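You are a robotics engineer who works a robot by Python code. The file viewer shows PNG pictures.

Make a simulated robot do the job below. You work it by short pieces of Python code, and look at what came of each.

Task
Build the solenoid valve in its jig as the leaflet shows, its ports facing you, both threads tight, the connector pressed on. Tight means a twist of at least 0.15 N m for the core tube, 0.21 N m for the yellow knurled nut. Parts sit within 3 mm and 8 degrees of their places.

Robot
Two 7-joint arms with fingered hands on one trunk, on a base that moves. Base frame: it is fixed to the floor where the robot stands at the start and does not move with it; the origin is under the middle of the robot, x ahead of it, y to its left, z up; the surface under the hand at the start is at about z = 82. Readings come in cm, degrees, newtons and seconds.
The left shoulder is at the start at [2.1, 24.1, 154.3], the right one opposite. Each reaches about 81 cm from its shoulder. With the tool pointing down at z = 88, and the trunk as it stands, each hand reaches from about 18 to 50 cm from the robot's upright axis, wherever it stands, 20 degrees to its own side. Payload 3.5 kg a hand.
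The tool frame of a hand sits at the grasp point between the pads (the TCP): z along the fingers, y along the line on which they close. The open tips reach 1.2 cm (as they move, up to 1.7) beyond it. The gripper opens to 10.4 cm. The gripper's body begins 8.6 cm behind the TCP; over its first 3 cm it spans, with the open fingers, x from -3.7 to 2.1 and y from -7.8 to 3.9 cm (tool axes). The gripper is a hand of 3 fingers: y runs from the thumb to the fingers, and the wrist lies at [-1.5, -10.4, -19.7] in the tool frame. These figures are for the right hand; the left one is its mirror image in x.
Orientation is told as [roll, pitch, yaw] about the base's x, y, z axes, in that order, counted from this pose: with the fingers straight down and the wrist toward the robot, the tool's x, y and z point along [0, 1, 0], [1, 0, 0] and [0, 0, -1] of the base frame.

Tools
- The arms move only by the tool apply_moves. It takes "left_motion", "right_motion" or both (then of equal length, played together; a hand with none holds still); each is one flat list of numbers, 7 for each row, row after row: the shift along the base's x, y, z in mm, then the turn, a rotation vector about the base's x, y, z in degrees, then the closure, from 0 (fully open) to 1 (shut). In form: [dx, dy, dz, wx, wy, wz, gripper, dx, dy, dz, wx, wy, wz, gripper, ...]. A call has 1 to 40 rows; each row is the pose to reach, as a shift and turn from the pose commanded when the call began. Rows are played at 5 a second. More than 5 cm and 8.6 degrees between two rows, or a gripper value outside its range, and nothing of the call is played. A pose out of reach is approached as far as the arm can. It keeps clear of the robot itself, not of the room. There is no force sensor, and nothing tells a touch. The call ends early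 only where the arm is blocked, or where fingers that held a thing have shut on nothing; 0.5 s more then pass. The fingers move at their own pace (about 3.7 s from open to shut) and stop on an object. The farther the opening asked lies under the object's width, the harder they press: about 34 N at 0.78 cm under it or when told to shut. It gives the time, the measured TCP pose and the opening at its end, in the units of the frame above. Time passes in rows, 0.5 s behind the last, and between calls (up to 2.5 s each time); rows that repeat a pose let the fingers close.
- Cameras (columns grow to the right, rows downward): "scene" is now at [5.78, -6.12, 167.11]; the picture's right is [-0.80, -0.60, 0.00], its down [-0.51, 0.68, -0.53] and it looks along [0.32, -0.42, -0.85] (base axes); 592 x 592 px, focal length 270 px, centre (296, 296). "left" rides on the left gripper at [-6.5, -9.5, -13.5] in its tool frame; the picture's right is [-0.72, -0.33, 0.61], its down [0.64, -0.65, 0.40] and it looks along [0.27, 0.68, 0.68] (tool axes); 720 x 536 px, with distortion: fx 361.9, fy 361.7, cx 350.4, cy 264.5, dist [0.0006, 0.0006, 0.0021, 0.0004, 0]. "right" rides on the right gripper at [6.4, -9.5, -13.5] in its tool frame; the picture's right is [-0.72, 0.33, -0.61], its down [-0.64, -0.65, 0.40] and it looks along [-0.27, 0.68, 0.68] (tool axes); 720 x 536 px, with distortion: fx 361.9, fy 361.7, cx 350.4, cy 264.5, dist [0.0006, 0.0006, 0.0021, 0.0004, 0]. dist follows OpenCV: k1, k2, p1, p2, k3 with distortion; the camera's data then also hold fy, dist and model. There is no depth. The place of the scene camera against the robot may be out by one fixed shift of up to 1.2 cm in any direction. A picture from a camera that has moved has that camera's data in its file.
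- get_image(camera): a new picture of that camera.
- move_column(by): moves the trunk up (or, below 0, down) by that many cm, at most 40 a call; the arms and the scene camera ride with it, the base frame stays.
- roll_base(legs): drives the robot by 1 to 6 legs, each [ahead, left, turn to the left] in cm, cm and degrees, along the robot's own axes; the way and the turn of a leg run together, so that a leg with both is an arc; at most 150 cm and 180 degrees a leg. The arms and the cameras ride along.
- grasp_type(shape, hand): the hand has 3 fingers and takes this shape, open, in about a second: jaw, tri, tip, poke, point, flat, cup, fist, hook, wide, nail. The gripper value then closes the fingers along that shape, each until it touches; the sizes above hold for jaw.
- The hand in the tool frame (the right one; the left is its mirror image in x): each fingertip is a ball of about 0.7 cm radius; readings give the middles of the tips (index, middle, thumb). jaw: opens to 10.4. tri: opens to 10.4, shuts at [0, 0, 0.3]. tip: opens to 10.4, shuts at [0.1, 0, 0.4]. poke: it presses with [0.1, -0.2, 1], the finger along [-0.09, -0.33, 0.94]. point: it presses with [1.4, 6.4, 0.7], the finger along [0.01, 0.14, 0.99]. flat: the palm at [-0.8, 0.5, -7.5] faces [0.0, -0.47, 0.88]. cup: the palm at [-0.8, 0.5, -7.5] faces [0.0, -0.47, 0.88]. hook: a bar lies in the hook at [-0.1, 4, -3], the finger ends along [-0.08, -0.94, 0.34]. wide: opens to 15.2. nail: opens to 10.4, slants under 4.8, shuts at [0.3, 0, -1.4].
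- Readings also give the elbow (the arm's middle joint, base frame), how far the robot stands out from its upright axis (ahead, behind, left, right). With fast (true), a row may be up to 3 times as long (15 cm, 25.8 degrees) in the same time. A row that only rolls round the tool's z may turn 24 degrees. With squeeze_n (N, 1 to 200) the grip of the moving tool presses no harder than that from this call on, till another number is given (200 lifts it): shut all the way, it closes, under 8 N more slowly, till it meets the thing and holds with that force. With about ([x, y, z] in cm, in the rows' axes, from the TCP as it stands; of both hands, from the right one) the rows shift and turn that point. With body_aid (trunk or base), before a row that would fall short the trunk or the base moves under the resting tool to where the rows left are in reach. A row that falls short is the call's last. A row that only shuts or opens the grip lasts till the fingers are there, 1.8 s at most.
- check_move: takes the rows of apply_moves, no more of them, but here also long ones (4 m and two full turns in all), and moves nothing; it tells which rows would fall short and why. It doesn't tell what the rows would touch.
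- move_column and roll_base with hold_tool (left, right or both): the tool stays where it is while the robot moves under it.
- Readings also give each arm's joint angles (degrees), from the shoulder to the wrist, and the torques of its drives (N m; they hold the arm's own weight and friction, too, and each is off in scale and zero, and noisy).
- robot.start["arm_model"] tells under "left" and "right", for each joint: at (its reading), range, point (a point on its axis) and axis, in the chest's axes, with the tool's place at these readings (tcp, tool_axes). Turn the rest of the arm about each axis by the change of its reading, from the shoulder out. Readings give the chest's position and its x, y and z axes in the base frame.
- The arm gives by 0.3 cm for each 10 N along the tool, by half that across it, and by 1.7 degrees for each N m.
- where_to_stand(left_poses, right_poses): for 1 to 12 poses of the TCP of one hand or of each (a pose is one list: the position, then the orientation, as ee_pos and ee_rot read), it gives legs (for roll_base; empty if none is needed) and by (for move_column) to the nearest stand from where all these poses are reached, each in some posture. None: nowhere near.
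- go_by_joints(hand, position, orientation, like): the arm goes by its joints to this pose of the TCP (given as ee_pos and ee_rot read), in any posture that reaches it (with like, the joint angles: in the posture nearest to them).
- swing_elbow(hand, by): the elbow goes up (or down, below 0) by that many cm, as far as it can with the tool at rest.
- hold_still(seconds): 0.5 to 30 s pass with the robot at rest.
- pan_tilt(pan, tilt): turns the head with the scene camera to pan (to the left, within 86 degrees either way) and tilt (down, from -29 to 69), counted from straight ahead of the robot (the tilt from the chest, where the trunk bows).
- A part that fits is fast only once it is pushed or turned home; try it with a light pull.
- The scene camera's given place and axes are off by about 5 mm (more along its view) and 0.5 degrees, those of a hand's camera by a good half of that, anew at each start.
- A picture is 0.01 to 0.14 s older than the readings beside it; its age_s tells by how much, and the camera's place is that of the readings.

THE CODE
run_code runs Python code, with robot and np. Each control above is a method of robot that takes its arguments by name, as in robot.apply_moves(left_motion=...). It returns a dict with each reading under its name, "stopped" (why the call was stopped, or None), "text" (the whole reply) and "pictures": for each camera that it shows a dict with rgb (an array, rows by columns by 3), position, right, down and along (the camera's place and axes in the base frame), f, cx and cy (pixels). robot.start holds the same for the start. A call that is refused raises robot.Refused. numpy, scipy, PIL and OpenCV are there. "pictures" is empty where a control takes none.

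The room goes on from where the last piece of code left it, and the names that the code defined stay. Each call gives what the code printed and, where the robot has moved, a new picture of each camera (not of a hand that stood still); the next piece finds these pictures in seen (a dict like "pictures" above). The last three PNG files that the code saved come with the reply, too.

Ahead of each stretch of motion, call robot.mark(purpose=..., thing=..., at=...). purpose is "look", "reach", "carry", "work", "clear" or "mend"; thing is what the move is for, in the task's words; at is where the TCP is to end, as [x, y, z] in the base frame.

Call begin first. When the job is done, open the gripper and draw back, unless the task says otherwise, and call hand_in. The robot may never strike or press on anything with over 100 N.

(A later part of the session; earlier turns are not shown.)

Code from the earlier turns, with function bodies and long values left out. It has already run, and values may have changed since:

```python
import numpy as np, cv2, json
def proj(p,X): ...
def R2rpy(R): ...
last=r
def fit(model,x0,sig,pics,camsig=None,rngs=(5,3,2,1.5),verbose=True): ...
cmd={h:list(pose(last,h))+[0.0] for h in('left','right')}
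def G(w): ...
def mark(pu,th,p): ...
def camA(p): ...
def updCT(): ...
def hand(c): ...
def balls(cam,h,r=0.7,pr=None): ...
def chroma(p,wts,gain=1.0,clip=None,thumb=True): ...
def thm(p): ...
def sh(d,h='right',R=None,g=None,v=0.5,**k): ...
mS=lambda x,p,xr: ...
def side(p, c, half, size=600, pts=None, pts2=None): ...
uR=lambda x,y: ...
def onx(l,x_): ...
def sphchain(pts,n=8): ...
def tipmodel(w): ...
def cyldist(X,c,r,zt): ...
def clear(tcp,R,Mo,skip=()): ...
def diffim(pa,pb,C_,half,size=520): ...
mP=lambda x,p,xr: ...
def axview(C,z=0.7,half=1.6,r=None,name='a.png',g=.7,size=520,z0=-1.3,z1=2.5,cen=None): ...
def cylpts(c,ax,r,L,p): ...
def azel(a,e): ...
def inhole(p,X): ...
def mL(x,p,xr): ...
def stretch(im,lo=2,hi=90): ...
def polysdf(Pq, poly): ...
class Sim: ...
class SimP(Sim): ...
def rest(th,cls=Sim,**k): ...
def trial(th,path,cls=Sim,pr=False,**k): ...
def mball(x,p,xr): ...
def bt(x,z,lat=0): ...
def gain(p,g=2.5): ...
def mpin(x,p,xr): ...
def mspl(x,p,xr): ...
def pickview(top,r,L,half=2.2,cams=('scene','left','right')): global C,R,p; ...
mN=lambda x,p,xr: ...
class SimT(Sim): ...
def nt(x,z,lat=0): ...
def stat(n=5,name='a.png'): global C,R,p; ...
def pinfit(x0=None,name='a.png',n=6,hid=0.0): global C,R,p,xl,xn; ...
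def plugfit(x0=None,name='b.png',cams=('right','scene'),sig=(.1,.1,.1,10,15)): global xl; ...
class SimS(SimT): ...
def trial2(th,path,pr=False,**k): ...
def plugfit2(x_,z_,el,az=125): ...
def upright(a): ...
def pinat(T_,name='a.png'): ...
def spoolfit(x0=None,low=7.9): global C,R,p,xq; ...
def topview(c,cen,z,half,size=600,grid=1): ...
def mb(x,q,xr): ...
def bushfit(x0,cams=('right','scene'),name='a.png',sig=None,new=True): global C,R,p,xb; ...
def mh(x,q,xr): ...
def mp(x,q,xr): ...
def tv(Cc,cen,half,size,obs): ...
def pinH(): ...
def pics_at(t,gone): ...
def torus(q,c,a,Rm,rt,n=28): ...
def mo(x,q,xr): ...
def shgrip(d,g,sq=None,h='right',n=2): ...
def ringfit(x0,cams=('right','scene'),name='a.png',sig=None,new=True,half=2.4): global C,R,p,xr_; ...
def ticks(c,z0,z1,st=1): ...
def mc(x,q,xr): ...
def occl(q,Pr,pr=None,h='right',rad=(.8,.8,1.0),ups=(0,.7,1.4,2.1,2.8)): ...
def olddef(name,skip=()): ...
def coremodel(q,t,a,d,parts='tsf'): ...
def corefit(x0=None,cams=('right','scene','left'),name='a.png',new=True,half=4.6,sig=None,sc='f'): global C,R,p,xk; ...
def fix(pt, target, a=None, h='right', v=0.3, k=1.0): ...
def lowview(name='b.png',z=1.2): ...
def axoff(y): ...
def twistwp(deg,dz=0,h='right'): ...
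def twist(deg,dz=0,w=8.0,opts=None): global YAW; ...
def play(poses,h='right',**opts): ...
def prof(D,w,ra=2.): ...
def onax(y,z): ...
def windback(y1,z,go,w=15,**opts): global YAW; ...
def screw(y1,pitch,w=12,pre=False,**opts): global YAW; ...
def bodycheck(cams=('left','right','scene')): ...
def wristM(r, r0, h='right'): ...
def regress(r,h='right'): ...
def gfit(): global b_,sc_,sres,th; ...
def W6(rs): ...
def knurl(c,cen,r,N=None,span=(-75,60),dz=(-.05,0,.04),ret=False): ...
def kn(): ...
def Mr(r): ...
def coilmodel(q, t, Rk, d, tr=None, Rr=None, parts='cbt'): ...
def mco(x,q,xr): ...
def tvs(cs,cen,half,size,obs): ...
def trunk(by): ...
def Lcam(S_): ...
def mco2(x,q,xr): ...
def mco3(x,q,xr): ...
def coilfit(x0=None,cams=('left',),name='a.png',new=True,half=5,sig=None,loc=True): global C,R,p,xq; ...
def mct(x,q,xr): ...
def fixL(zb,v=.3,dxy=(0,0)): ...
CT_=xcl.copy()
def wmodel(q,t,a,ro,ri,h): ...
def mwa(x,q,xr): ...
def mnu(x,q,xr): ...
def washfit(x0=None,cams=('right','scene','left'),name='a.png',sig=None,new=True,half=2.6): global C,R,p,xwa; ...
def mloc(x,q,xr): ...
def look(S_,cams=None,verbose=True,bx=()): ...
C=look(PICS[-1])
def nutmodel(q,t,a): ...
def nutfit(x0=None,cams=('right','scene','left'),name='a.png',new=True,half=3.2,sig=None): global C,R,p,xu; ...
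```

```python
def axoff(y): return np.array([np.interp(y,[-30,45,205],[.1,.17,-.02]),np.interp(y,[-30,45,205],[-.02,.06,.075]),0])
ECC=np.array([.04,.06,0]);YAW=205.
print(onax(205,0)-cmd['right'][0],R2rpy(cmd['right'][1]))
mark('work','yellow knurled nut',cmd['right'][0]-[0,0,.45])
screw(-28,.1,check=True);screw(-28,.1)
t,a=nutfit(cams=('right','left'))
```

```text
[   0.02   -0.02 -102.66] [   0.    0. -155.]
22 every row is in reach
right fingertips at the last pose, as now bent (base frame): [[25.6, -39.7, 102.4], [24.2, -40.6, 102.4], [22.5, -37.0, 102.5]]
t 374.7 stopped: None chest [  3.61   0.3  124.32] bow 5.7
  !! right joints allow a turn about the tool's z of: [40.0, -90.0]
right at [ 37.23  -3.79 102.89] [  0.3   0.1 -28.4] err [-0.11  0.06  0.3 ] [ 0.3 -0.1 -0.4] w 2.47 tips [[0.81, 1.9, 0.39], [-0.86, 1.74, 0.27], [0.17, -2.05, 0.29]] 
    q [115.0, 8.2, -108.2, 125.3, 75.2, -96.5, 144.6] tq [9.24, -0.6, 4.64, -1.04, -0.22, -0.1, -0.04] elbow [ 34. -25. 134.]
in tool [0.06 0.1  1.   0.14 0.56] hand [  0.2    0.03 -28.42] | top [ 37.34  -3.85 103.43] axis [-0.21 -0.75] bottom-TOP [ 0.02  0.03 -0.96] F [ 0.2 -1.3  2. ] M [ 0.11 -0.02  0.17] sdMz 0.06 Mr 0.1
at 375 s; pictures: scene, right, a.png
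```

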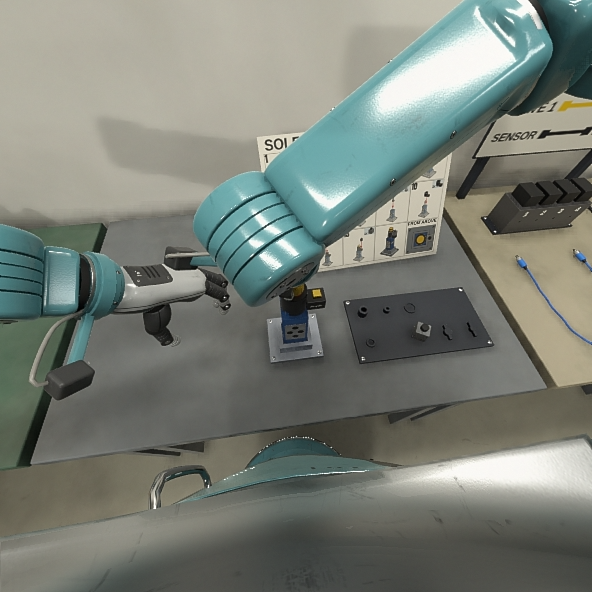

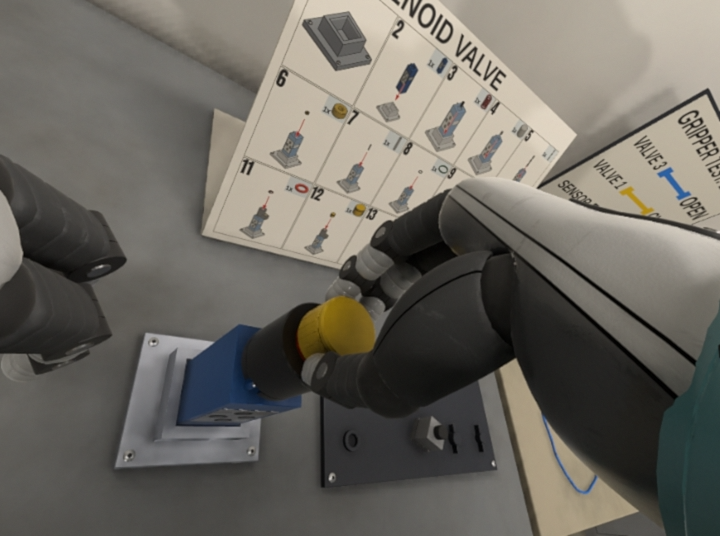

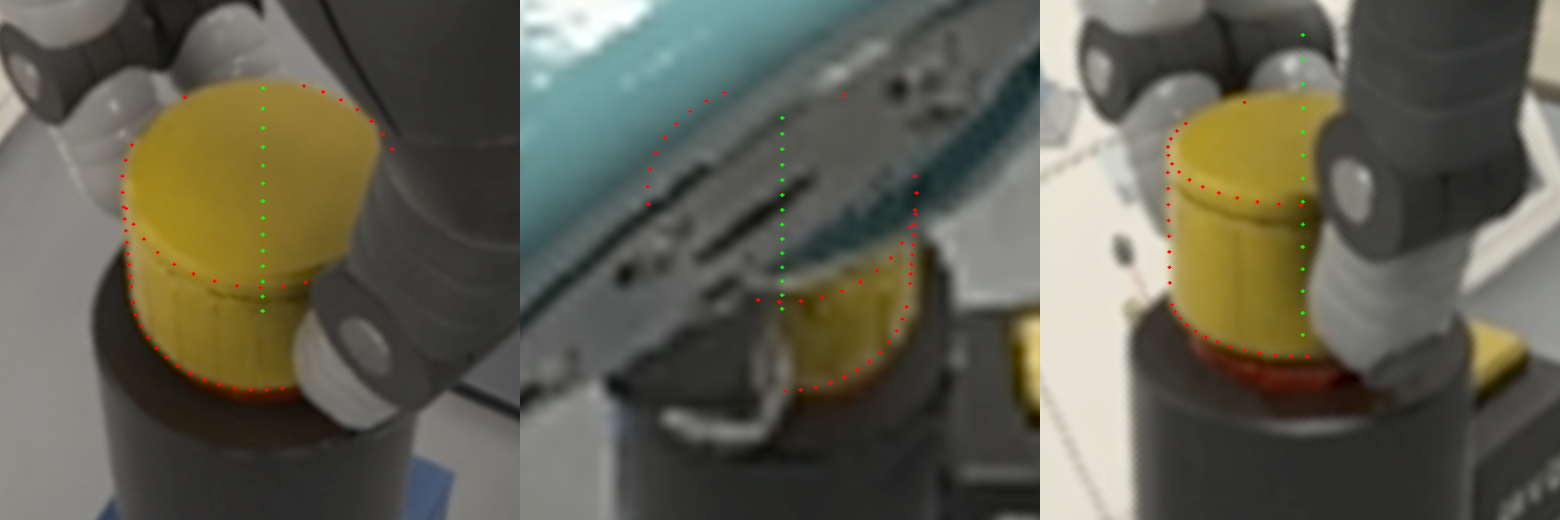

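```python
mark('work','yellow knurled nut',[37.33,-3.85,102.6])
windback(218,102.65,G(4.8))
print(cmd['right'][0],YAW)
t,a=nutfit(cams=('right','left'))
```

```text
t 380.2 stopped: None chest [  3.64   0.29 124.29] bow 5.7
  !! right joints allow a turn about the tool's z of: [130.0, -50.0]
right at [ 37.28  -3.81 102.94] [   0.2    0.5 -142.2] err [-0.03 -0.13  0.29] [ 0.1 -0.5 -0.2] w 4.63 tips [[0.79, 3.2, 0.4], [-0.91, 3.09, 0.41], [0.01, -3.19, 0.33]] 
    q [101.6, 3.4, -100.2, 82.5, 121.1, -108.9, -137.3] tq [12.78, -0.08, 5.19, -0.21, 0.21, -0.3, -0.05] elbow [ 36. -23. 127.]
[ 37.31  -3.69 102.65] 218
in tool [-0.    0.05  1.04 -0.43  0.27] hand [   0.12    0.54 -142.32] | top [ 37.31  -3.8  103.47] axis [-0.33  0.24] bottom-TOP [ 0.    0.04 -0.92] F [ 0.3 -0.2 -0. ] M [0.01 0.1  0.02] sdMz 0.05 Mr 0.08
at 380 s; pictures: scene, right, a.png
```

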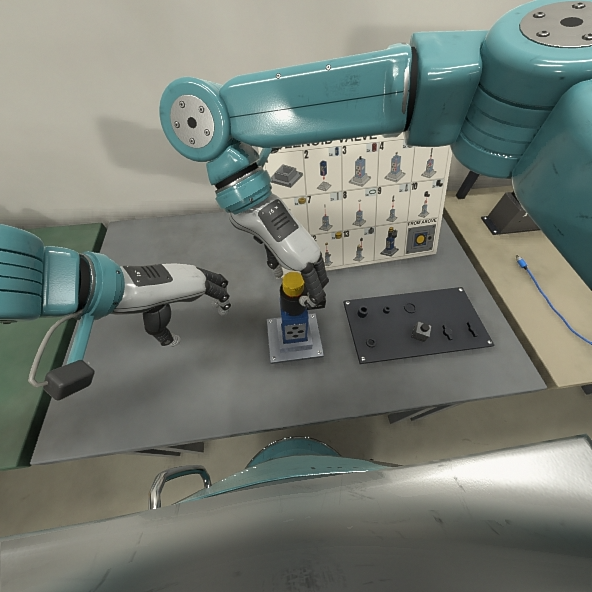

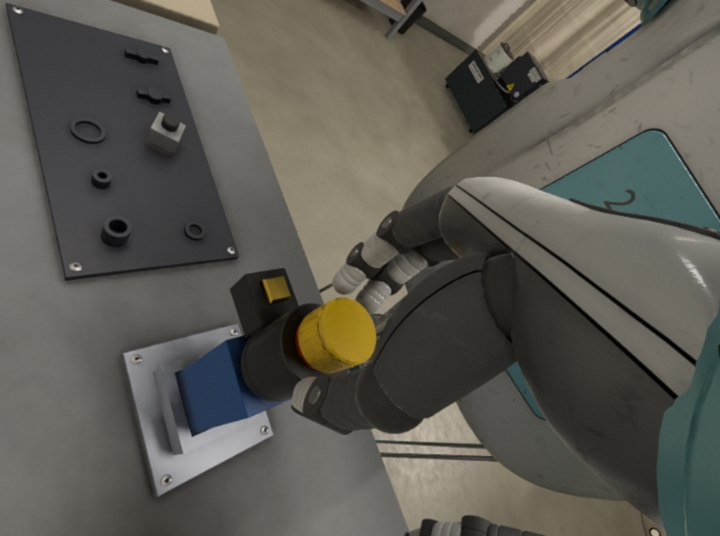

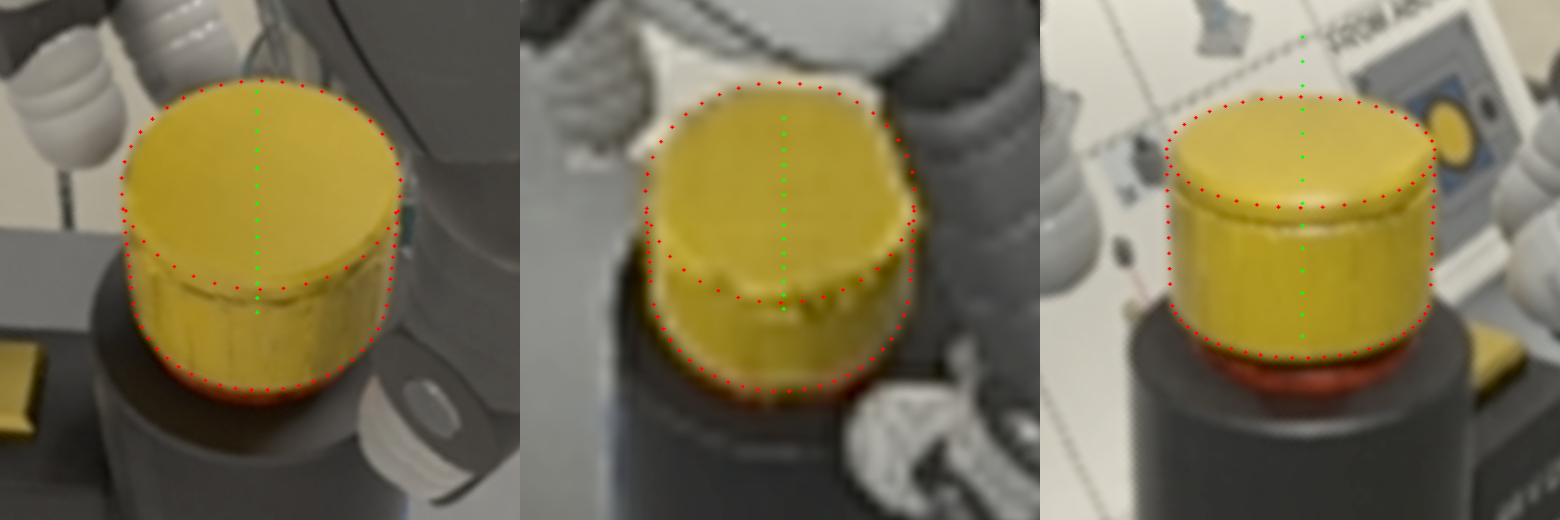

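```python
screw(-28,.15,pre=True)
t,a=nutfit(cams=('right','left'))
```

```text
t 386.4 stopped: None chest [  3.64   0.31 124.3 ] bow 5.7
  !! right joints allow a turn about the tool's z of: [40.0, -90.0]
right at [ 37.26  -3.81 102.82] [  0.    0.4 -28.3] err [-0.08  0.04  0.27] [ 0.2  0.4 -0.3] w 2.36 tips [[0.79, 1.89, 0.4], [-0.96, 1.85, 0.32], [0.05, -2.06, 0.31]] 
    q [114.8, 8.1, -108.1, 125.0, 75.3, -96.5, 144.3] tq [10.3, 0.34, 4.93, -1.15, -0.3, -0.68, -0.08] elbow [ 35. -25. 133.]
in tool [-0.    0.15  1.1  -3.42 -0.85] hand [ -0.06   0.36 -28.33] | top [ 37.27  -3.76 103.38] axis [-2.25  2.26] bottom-TOP [ 0.03  0.01 -1.01] F [ 0.   0.5 -1.4] M [ 0.09 -0.04  0.12] sdMz 0.06 Mr 0.06
at 386 s; pictures: scene, right, a.png
```

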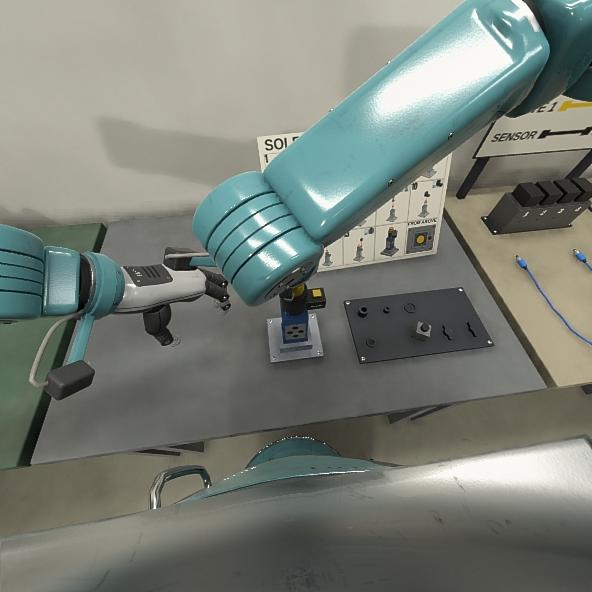

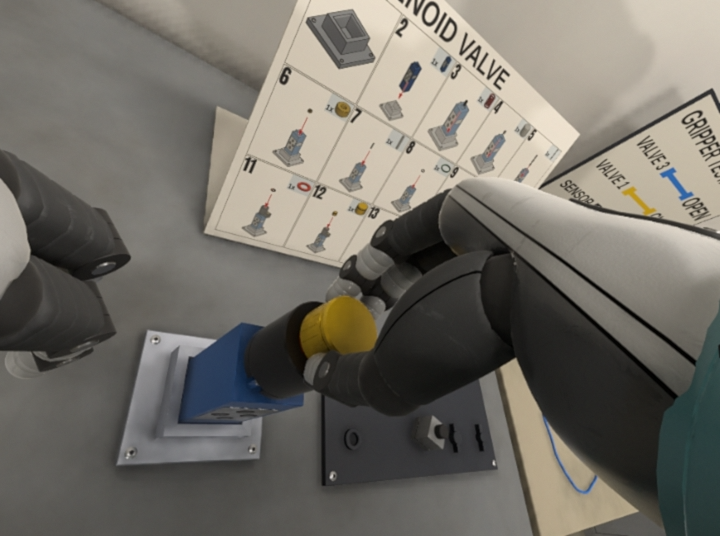

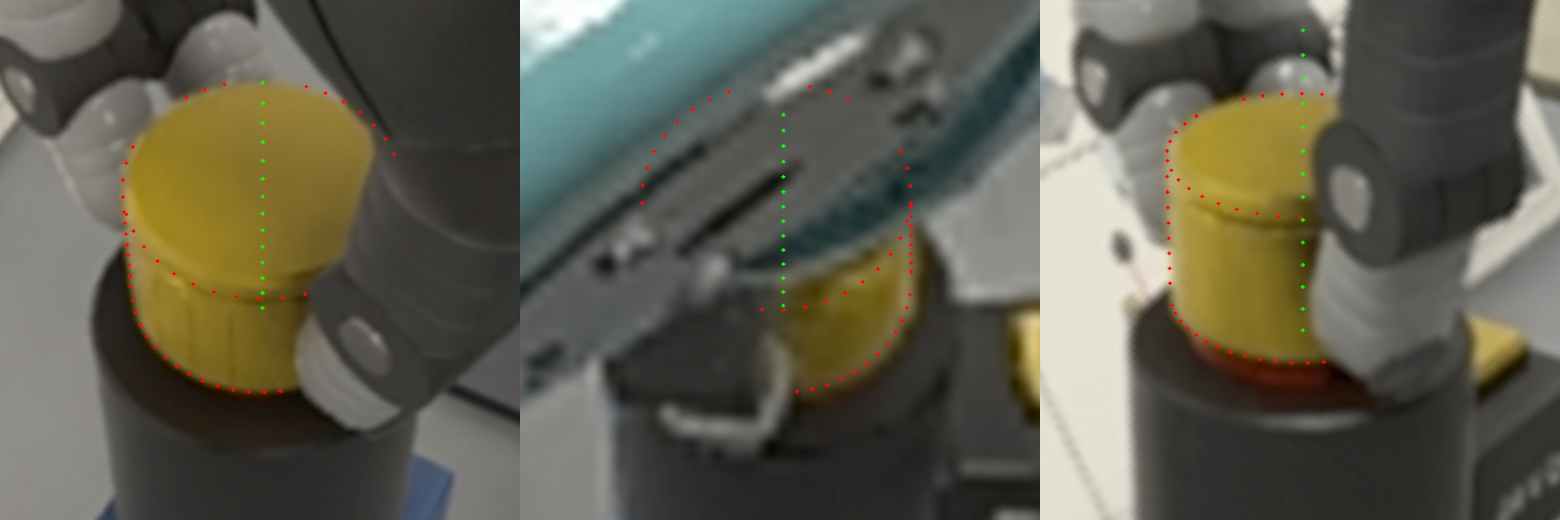

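```python
windback(218,102.58,G(4.8))
t,a=nutfit(cams=('right','left'),name='b.png')
if abs(xu[0])<.15 and abs(xu[1]-.08)<.15:
    screw(-28,.15,pre=True)
    t,a=nutfit(cams=('right','left'))
```

```text
t 391.9 stopped: None chest [  3.68   0.34 124.39] bow 5.7
  !! right joints allow a turn about the tool's z of: [130.0, -50.0]
right at [ 37.3   -3.78 102.82] [   0.2    0.4 -142.1] err [-0.01 -0.1   0.24] [ 0.1 -0.4 -0.1] w 4.66 tips [[0.91, 3.03, 0.4], [-0.91, 3.06, 0.39], [0.02, -3.13, 0.29]] 
    q [101.7, 3.3, -100.8, 82.4, 121.2, -108.5, -137.8] tq [12.95, -0.61, 5.12, -0.64, 0.34, -0.35, -0.12] elbow [ 36. -23. 127.]
in tool [-0.06  0.06  1.07 -0.52  0.27] hand [   0.18    0.51 -142.21] | top [ 37.32  -3.81 103.36] axis [-0.27  0.36] bottom-TOP [ 0.01  0.02 -1.03] F [-0.  -0.3 -0.4] M [ 0.01 -0.03  0.01] sdMz 0.05 Mr -0.0
t 398.4 stopped: None chest [  3.7    0.38 124.42] bow 5.7
  !! right joints allow a turn about the tool's z of: [40.0, -100.0]
right at [ 37.13  -3.91 102.72] [  0.2   0.4 -28.7] err [-0.21 -0.06  0.24] [ 0.4  0.3 -0.7] w 2.42 tips [[0.9, 1.87, 0.41], [-1.04, 1.8, 0.41], [0.01, -1.98, 0.19]] 
    q [114.2, 8.3, -108.3, 125.1, 74.8, -96.5, 144.7] tq [10.35, 1.46, 4.77, -0.51, -0.04, -1.17, -0.14] elbow [ 35. -25. 133.]
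in tool [-0.01  0.15  1.07 -3.46 -0.89] hand [  0.14   0.35 -28.68] | top [ 37.31  -3.82 103.21] axis [-2.37  2.15] bottom-TOP [ 0.07 -0.04 -1.17] F [ 1.3  3.1 -3.2] M [0.02 0.01 0.07] sdMz 0.06 Mr 0.07
at 398 s; pictures: scene, b.png, a.png
```

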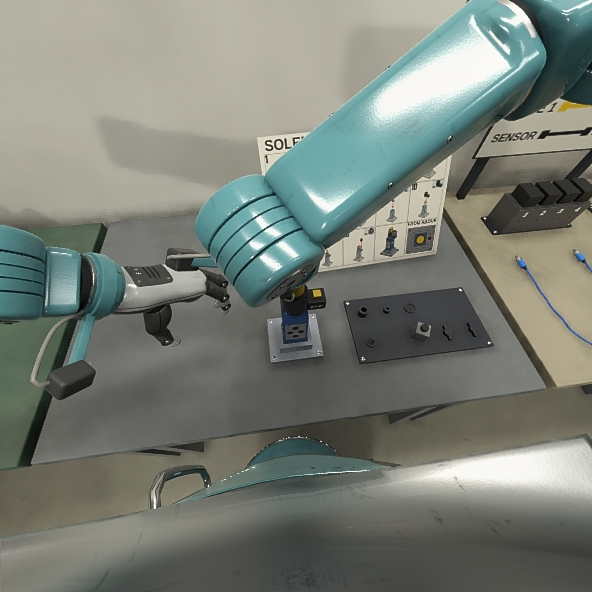

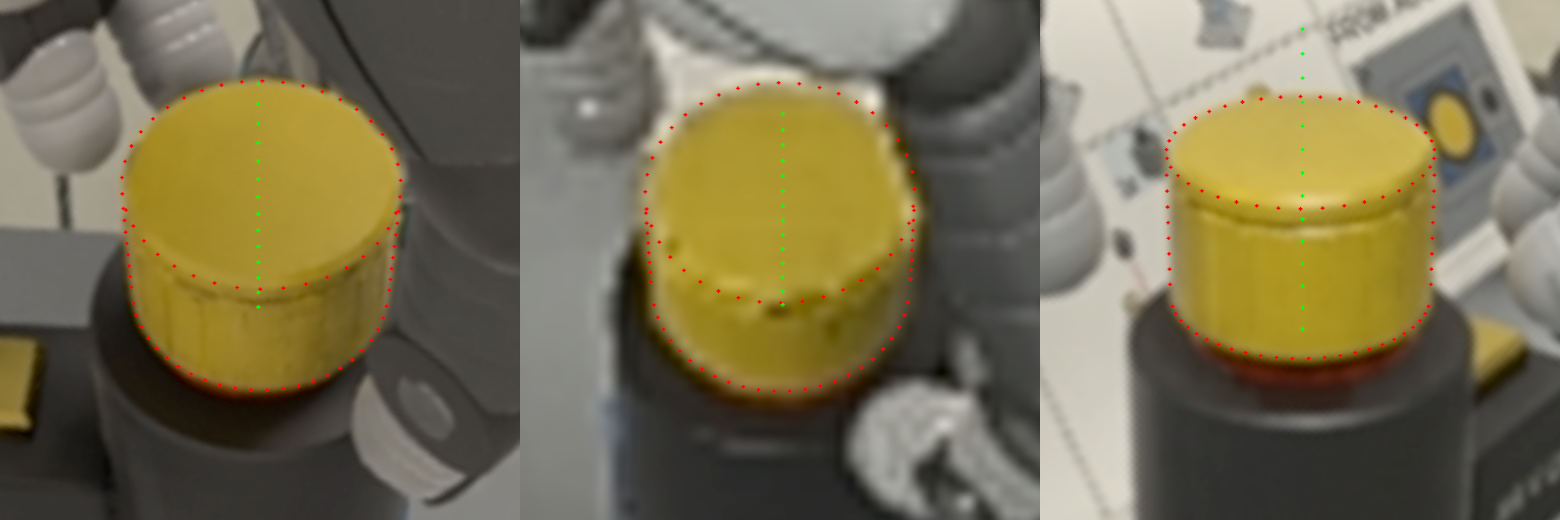

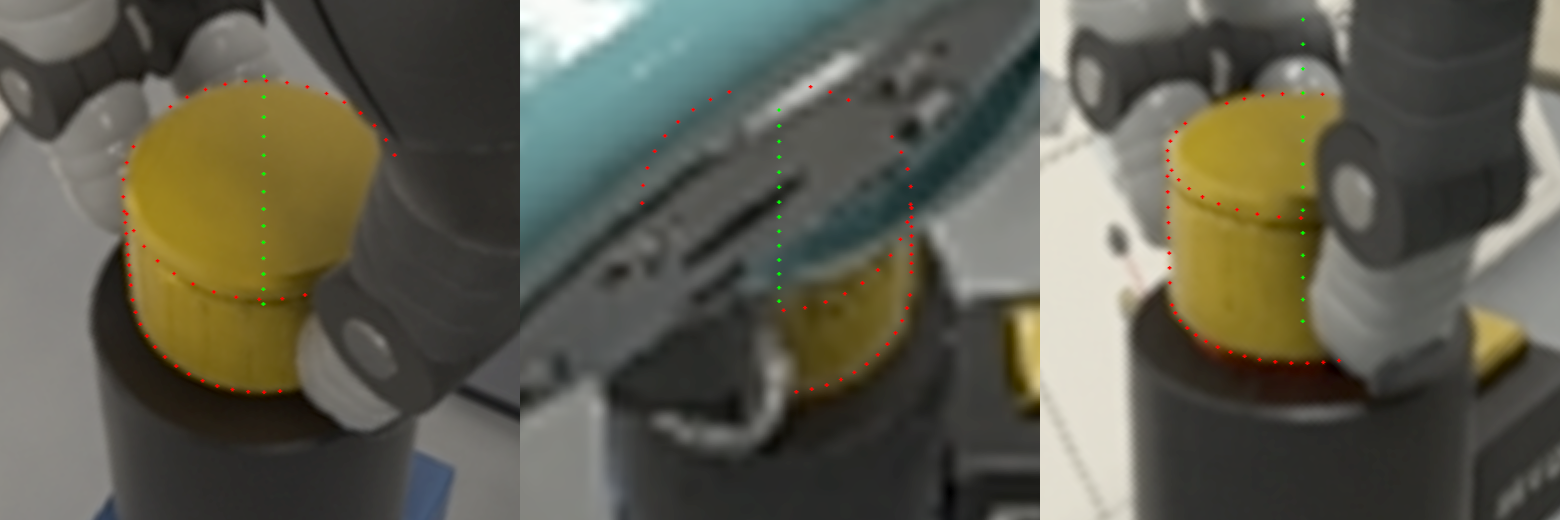

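```python
windback(218,102.5,G(4.8))
t,a=nutfit(cams=('right','left'),name='b.png')
Cw4=C
if abs(xu[0])<.15 and abs(xu[1]-.08)<.15 and t[2]>103.2:
    screw(-28,.15,pre=True)
    t,a=nutfit(cams=('right','left'))
```

```text
t 404.0 stopped: None chest [  3.67   0.34 124.44] bow 5.7
  !! right joints allow a turn about the tool's z of: [130.0, -50.0]
right at [ 37.2   -3.74 102.6 ] [   0.     0.4 -142.1] err [-0.12 -0.05  0.1 ] [ 0.2 -0.3 -0.1] w 4.83 tips [[0.74, 3.1, 0.35], [-0.81, 3.14, 0.41], [0.11, -3.2, 0.33]] 
    q [100.8, 3.4, -100.0, 82.3, 120.5, -109.1, -137.5] tq [12.89, -0.82, 4.86, -0.45, 0.23, -0.31, -0.07] elbow [ 36. -23. 126.]
in tool [ 0.02  0.04  1.01 -0.39  0.53] hand [  -0.04    0.38 -142.19] | top [ 37.32  -3.82 103.26] axis [-0.29  0.4 ] bottom-TOP [ 0.01  0.02 -1.12] F [ 0.  -0.2  0.5] M [0.05 0.03 0.02] sdMz 0.05 Mr 0.05
t 410.1 stopped: None chest [  3.73   0.34 124.39] bow 5.7
  !! right joints allow a turn about the tool's z of: [40.0, -100.0]
right at [ 37.26  -3.91 102.39] [  0.4   0.6 -28.3] err [-0.08 -0.06 -0.01] [ 0.6  0.3 -0.3] w 2.41 tips [[0.8, 1.98, 0.47], [-0.94, 1.84, 0.41], [0.06, -2.01, 0.34]] 
    q [113.1, 8.7, -107.5, 125.4, 73.9, -97.6, 144.4] tq [10.24, -0.21, 4.33, -0.42, 0.33, -0.7, -0.16] elbow [ 35. -25. 133.]
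in tool [ 0.06  0.15  1.05 -3.82 -1.39] hand [  0.35   0.45 -28.3 ] | top [ 37.29  -3.79 103.13] axis [-2.47  2.51] bottom-TOP [ 0.06 -0.03 -1.25] F [ 2.1  1.9 -0.7] M [ 0.1  -0.06  0.17] sdMz 0.06 Mr 0.1
at 410 s; pictures: scene, b.png, a.png
```

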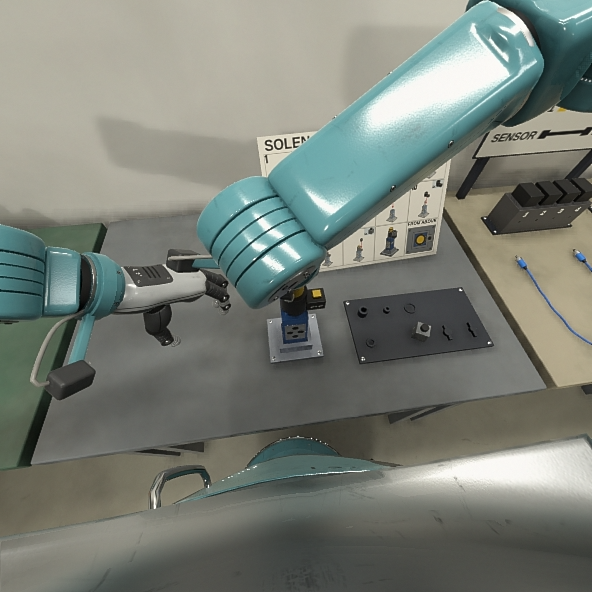

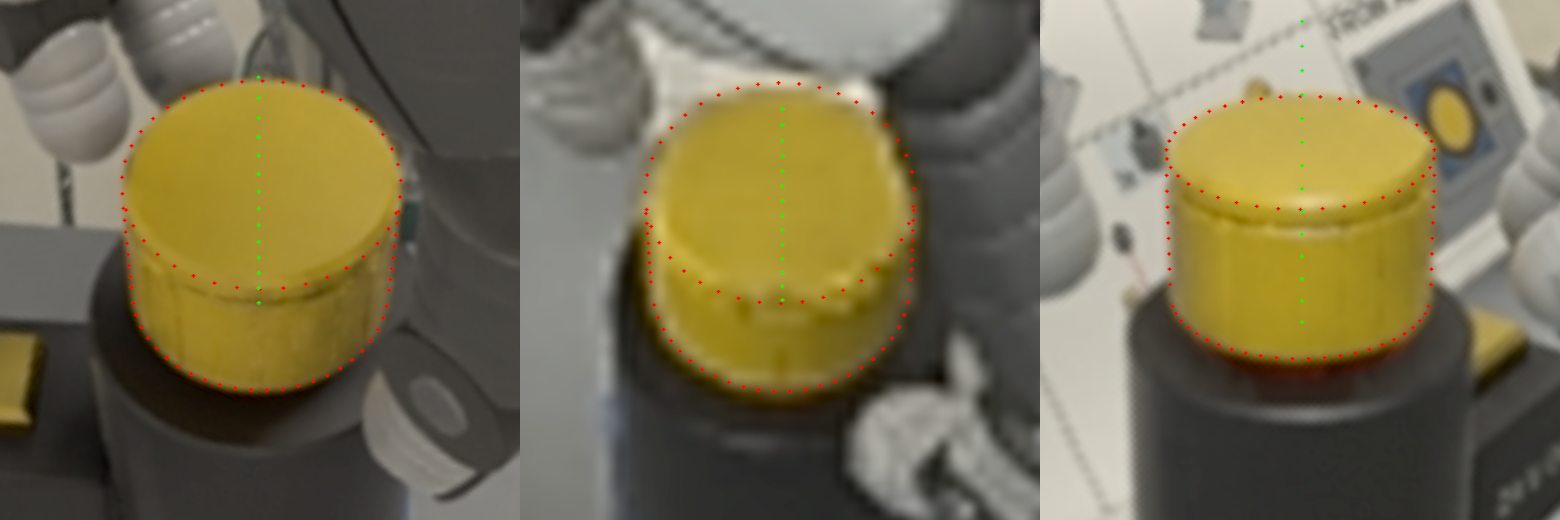

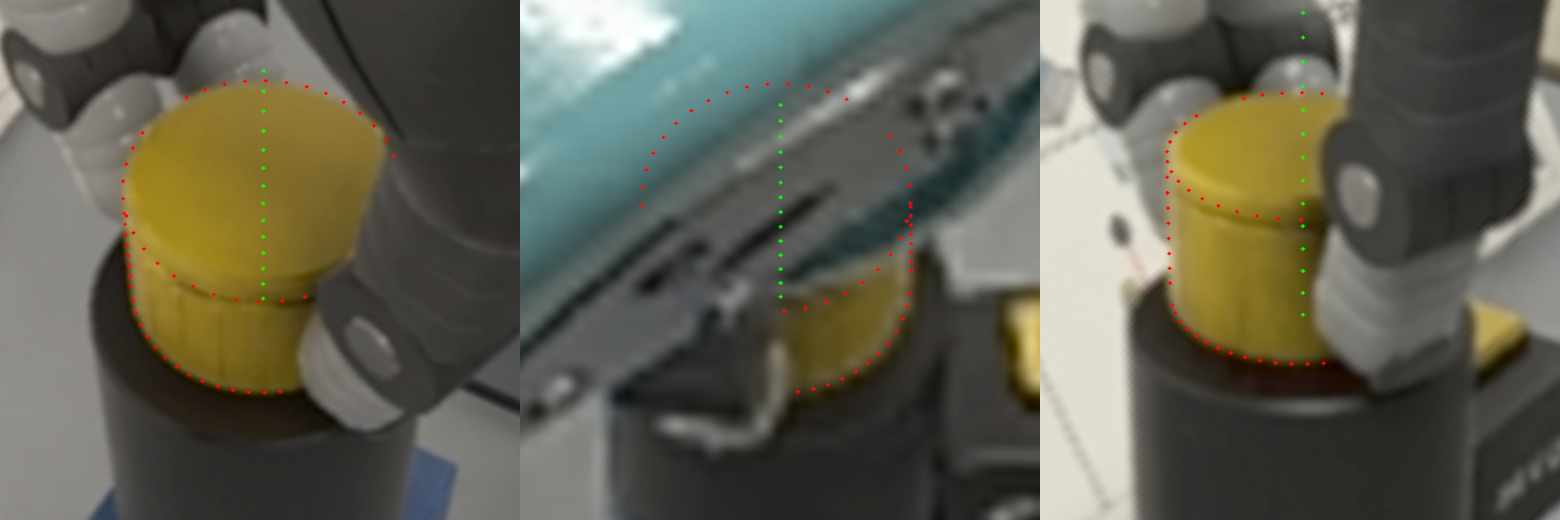

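```python
windback(222,102.45,G(4.8))
t,a=nutfit(cams=('right','left'),name='b.png')
Cw5=C
if abs(xu[0])<.15 and abs(xu[1]-.08)<.15 and t[2]>103.1:
    screw(70,.15,pre=True,squeeze_n=18)
    t,a=nutfit(cams=('right','left'))
```

```text
t 415.8 stopped: None chest [  3.75   0.12 124.32] bow 5.7
  !! right joints allow a turn about the tool's z of: [140.0, -40.0]
right at [ 37.21  -3.81 102.66] [   0.3    0.4 -138.3] err [-0.1  -0.13  0.21] [ 0.  -0.5 -0.3] w 4.62 tips [[0.96, 3.09, 0.46], [-0.91, 3.11, 0.4], [-0.01, -3.19, 0.31]] 
    q [103.1, 2.5, -102.4, 83.0, 121.2, -108.3, -140.9] tq [12.41, -0.71, 5.32, -0.74, 0.32, -0.44, -0.16] elbow [ 36. -22. 127.]
in tool [ 0.01  0.01  0.93 -0.48  0.08] hand [   0.16    0.5  -138.43] | top [ 37.31  -3.8  103.16] axis [-0.17  0.16] bottom-TOP [ 0.    0.05 -1.23] F [ 0.  -0.5 -0.6] M [ 0.04 -0.04 -0.05] sdMz 0.05 Mr -0.06
t 420.4 stopped: None chest [  3.74   0.17 124.21] bow 5.8
  !! right joints allow a turn about the tool's z of: [0.0, 0.0]
right at [ 37.38  -3.88 102.59] [ 0.6  0.1 69.8] err [-0.09 -0.04  0.2 ] [ 0.1  0.6 -0.2] w 2.2 tips [[0.92, 1.78, 0.39], [-0.88, 1.74, 0.38], [-0.2, -2.11, 0.32]] 
    q [129.2, 30.4, -131.2, 127.0, 81.9, -21.1, 29.7] tq [10.13, -1.67, 4.43, -0.75, 0.12, 0.27, 0.07] elbow [ 30. -37. 138.]
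in tool [-0.01  0.02  0.99 -0.15 -0.08] hand [ 0.46  0.24 69.66] | top [ 37.32  -3.83 103.08] axis [ 0.39 -0.05] bottom-TOP [-0.02  0.02 -1.3 ] F [ 1.3  1.2 -0.3] M [0.1  0.07 0.25] sdMz 0.07 Mr 0.26
at 420 s; pictures: scene, right, b.png, a.png
```

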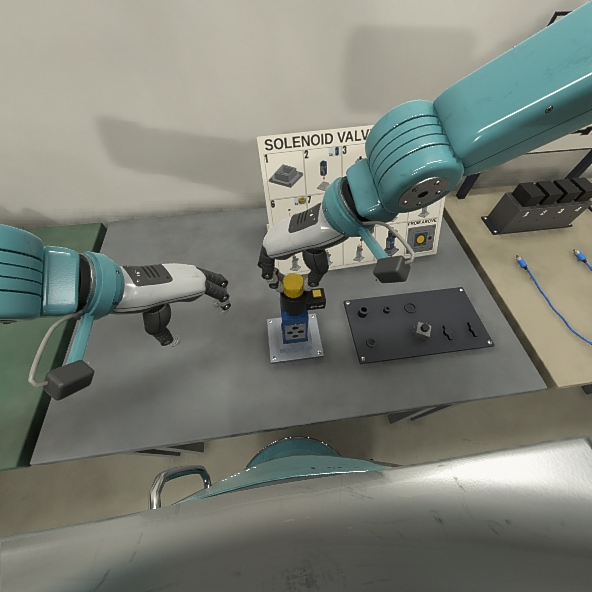

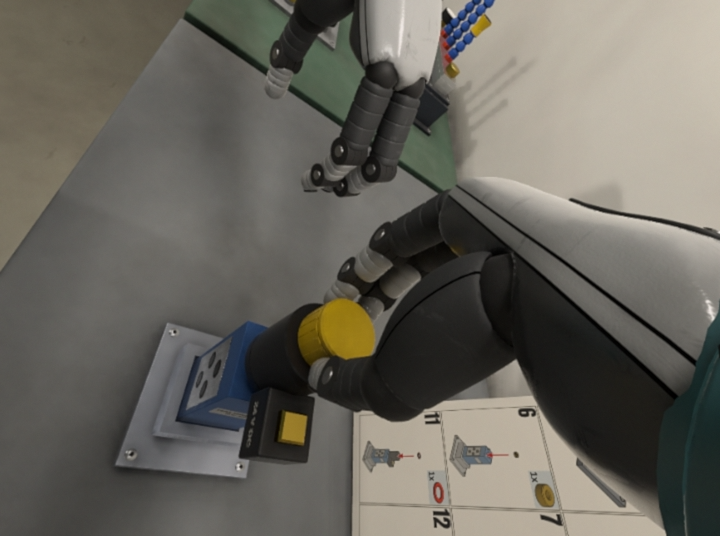

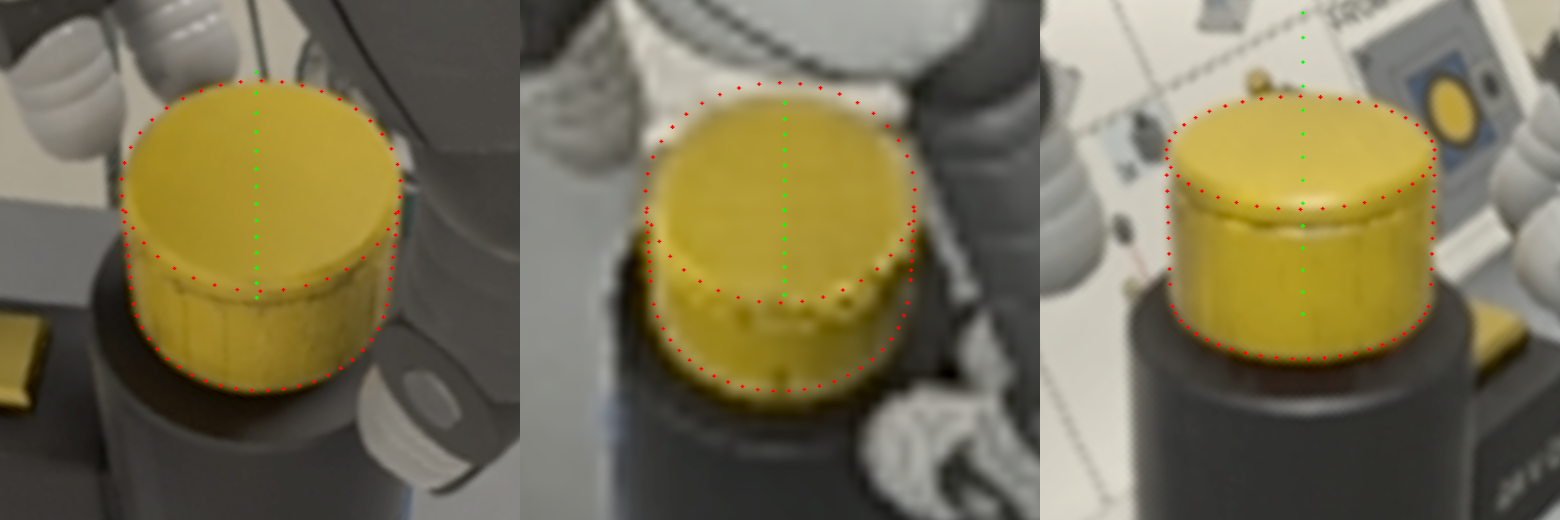

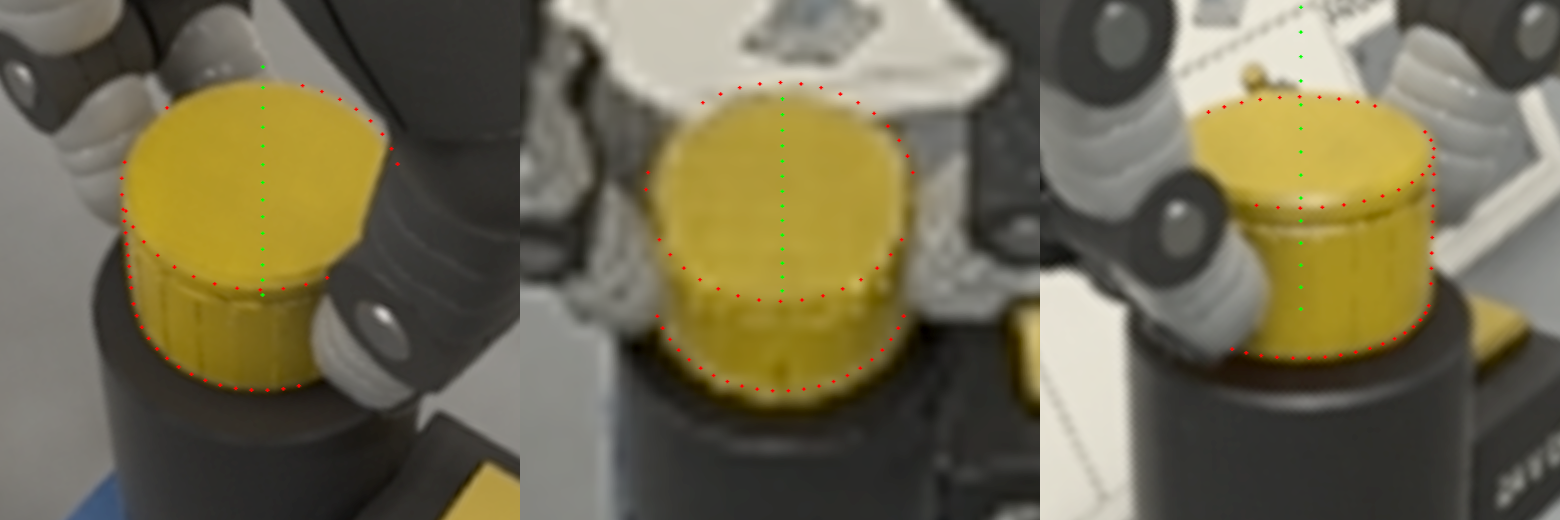

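```python
print(CT_)
xc,_=fit(mco,CT_,[.1,.1,.1,4]+[.02]*(len(CT_)-4),[C['right'],C['left']],verbose=False)
print(xc)
Ct0=C;rt0=last
```

```text
[ 37.33  -3.88 100.86 -89.99   2.17   4.69   2.73   5.15   2.25   3.74   1.38   0.58]
[ 37.34  -3.88 100.8  -90.12   2.19   4.68   2.71   5.14   2.26   3.76   1.38   0.56]
at 420 s; pictures: none, as the robot has not moved
```

```python
def unwrap(c,cen,r,z0,z1,span=(-80,80),sc=6):
    e=c['position']-cen;a0=np.degrees(np.arctan2(e[1],e[0]));an=np.arange(round(a0/10)*10+span[0],round(a0/10)*10+span[1],1/sc)
    zs=np.linspace(z1,z0,160);A,Z=np.meshgrid(np.radians(an),zs)
    X=cen+np.stack([r*np.cos(A),r*np.sin(A),Z],-1);uv=proj(c,X.reshape(-1,3)).astype(np.float32).reshape(*A.shape,2)
    im=cv2.remap(c['rgb'].astype(np.float32),uv[...,0],uv[...,1],cv2.INTER_CUBIC)
    g=im[...,:2].mean(2);from scipy.ndimage import gaussian_filter as gf2
    hp=np.clip(128+(g-gf2(g,(1,40)))*7,0,255).astype(np.uint8);o=np.ascontiguousarray(np.dstack([hp]*3))
    for i,v in enumerate(an):
        if abs(v/10-round(v/10))<1e-6: cv2.line(o,(i,0),(i,8),(255,0,0),1);cv2.putText(o,str(int(round(v))),(i-10,20),0,.35,(255,0,0))
    return o
for k in ('right','left'): knurl(C[k],t-[0,0,1.2],1.5,span=(-70,30) if k=='right' else (-5,70),dz=np.linspace(-.6,.6,9))
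from PIL import Image
Image.fromarray(np.vstack([unwrap(C['right'],t,1.5,-2.1,.1),unwrap(C['left'],t,1.5,-2.1,.1),unwrap(Cw5['left'],t+[0,0,.08],1.5,-2.1,.1),unwrap(Cw5['right'],t+[0,0,.08],1.5,-2.1,.1)])).save('a.png')
```

```text
[(16, 0.9), (18, 0.5), (20, 0.2), (22, 0.4), (24, 0.1), (26, 0.2), (28, 0.1), (30, 0.3), (32, 0.3), (34, 0.4), (36, 0.6), (38, 0.3), (40, 0.0), (42, 0.1), (44, 0.1), (46, 0.1), (48, 0.1)]
[(16, 0.4), (18, 0.4), (20, 0.3), (22, 0.2), (24, 0.1), (26, 0.1), (28, 0.1), (30, 0.2), (32, 0.2), (34, 0.2), (36, 0.2), (38, 0.2), (40, 0.1), (42, 0.1), (44, 0.0), (46, 0.0), (48, 0.1)]
at 420 s; pictures: a.png
```

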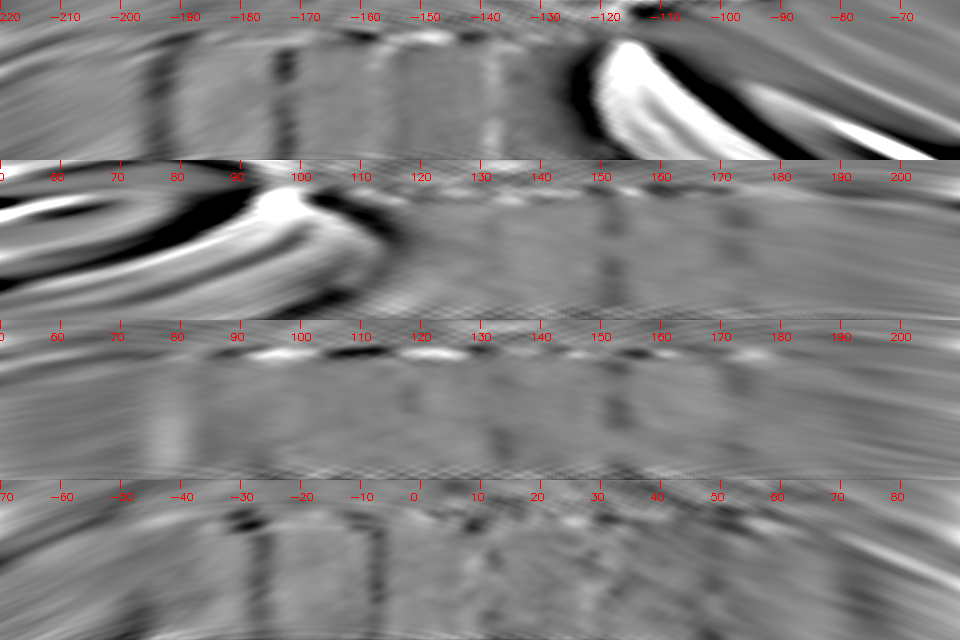

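```python
screw(56,0,w=5,pre=True,squeeze_n=26)
t,a=nutfit(cams=('right','left'),name='b.png')
Ct1=C;rt1=last
Image.fromarray(np.vstack([unwrap(c,t,1.6,-2.1,.1) for c in (Ct0['right'],C['right'],Ct0['left'],C['left'])])).save('a.png')
xc,_=fit(mco,CT_,[.1,.1,.1,4]+[.02]*(len(CT_)-4),[C['right'],C['left']],verbose=False);print(xc)
```

```text
t 422.0 stopped: None chest [  3.64   0.23 124.32] bow 5.7
  !! right joints allow a turn about the tool's z of: [170.0, -10.0]
right at [ 37.38  -3.93 102.57] [ 0.3  0.3 55.9] err [-0.09 -0.09  0.18] [-0.1  0.4 -0.1] w 2.08 tips [[0.92, 1.78, 0.39], [-0.88, 1.74, 0.38], [-0.16, -1.95, 0.33]] 
    q [121.7, 34.0, -121.9, 131.6, 62.3, -36.9, 57.0] tq [9.53, -1.49, 4.97, -0.46, -0.15, 0.15, 0.1] elbow [ 30. -38. 135.]
in tool [ 0.02  0.06  1.    0.39 -0.44] hand [ 0.22  0.17 55.93] | top [ 37.3   -3.82 103.11] axis [0.13 0.59] bottom-TOP [-0.02  0.01 -1.27] F [ 0.8 -0.1  0.5] M [0.09 0.16 0.34] sdMz 0.07 Mr 0.3
[ 37.34  -3.88 100.81 -90.31   2.19   4.68   2.72   5.13   2.26   3.77   1.38   0.56]
at 422 s; pictures: scene, right, b.png, a.png
```

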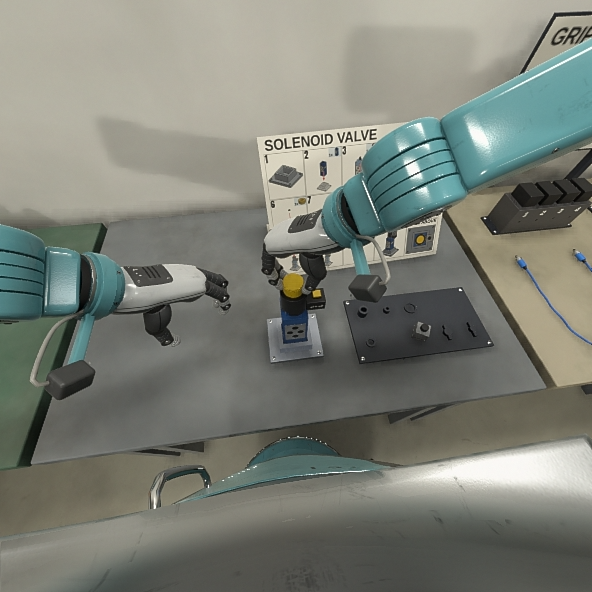

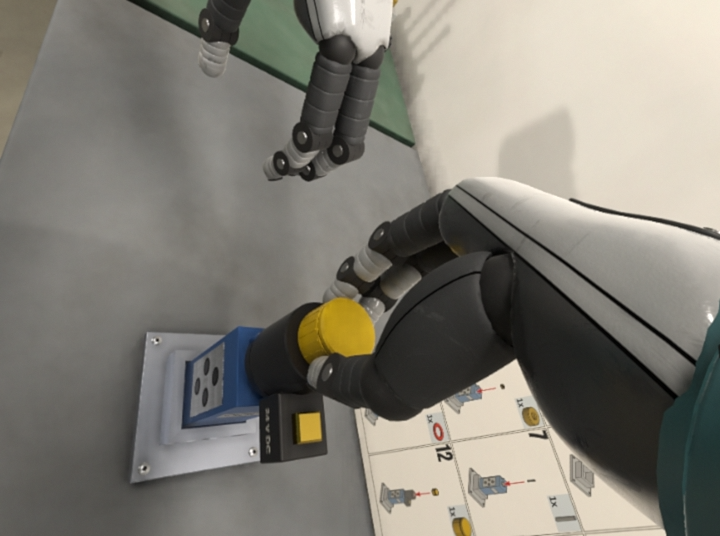

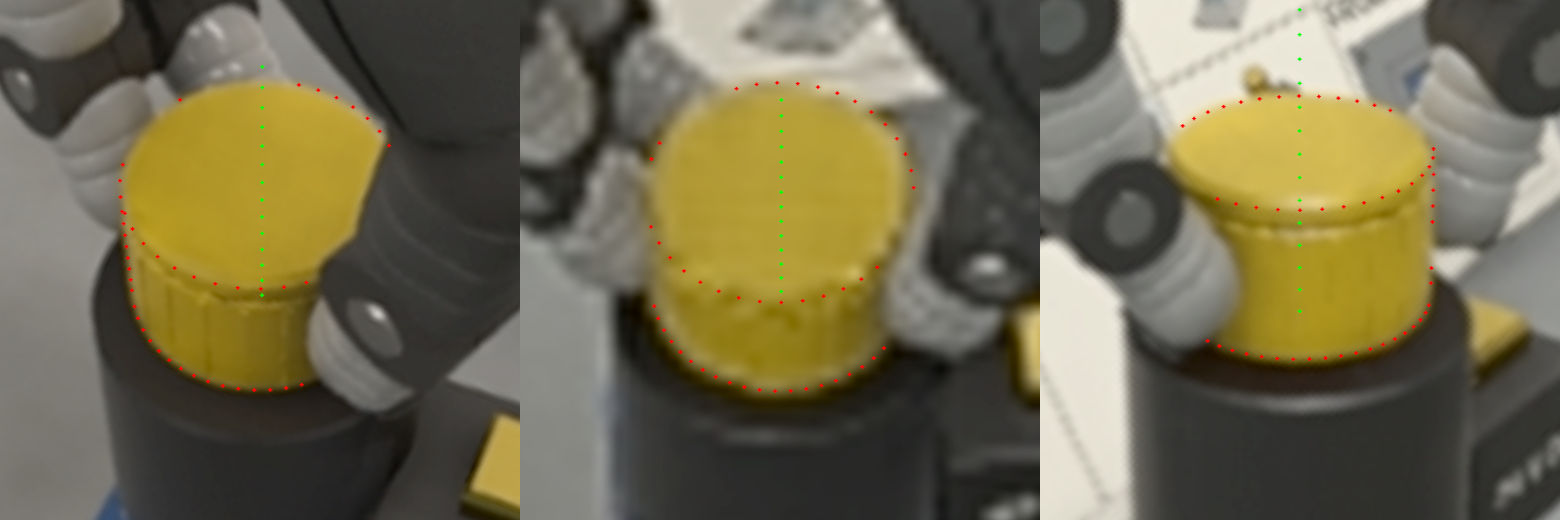

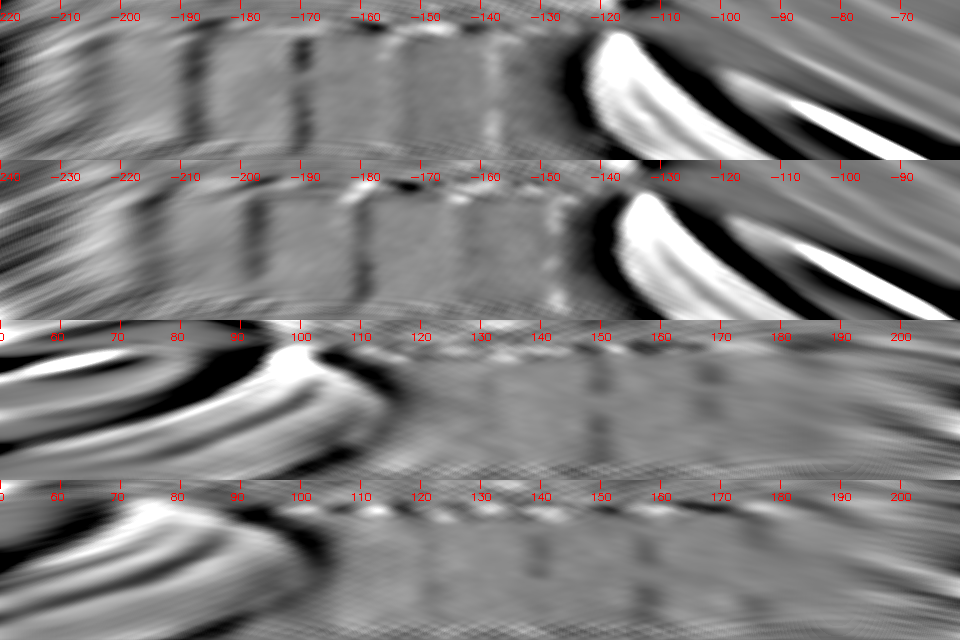

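```python
screw(40,0,w=5,squeeze_n=28)
t,a=nutfit(cams=('right','left'),name='b.png')
Ct2=C;rt2=last
Image.fromarray(np.vstack([unwrap(c,t,1.6,-2.1,.1) for c in (Ct1['right'],C['right'],Ct1['left'],C['left'])])).save('a.png')
xc,_=fit(mco,CT_,[.1,.1,.1,4]+[.02]*(len(CT_)-4),[C['right'],C['left']],verbose=False);print(xc)
```

```text
t 423.6 stopped: None chest [  3.71   0.21 124.31] bow 5.7
  !! right joints allow a turn about the tool's z of: [110.0, -30.0]
right at [ 37.34  -3.9  102.54] [ 0.2  0.1 40.2] err [-0.11 -0.05  0.15] [0.1 0.2 0.2] w 2.02 tips [[1.11, 1.72, 0.46], [-1.0, 1.7, 0.42], [0.01, -1.99, 0.4]] 
    q [119.3, 31.7, -117.7, 135.2, 54.2, -51.5, 79.6] tq [9.9, -0.72, 5.14, -1.76, -0.65, -0.37, 0.14] elbow [ 31. -37. 133.]
in tool [-0.04  0.08  0.99  0.44 -0.64] hand [ 0.34  0.25 40.11] | top [ 37.31  -3.82 103.12] axis [0.34 0.68] bottom-TOP [-0.02  0.01 -1.27] F [-2.1 -0.3  0.3] M [0.07 0.13 0.42] sdMz 0.07 Mr 0.37
[ 37.32  -3.85 100.81 -90.36   2.18   4.68   2.71   5.15   2.27   3.74   1.38   0.57]
at 424 s; pictures: scene, right, b.png, a.png
```

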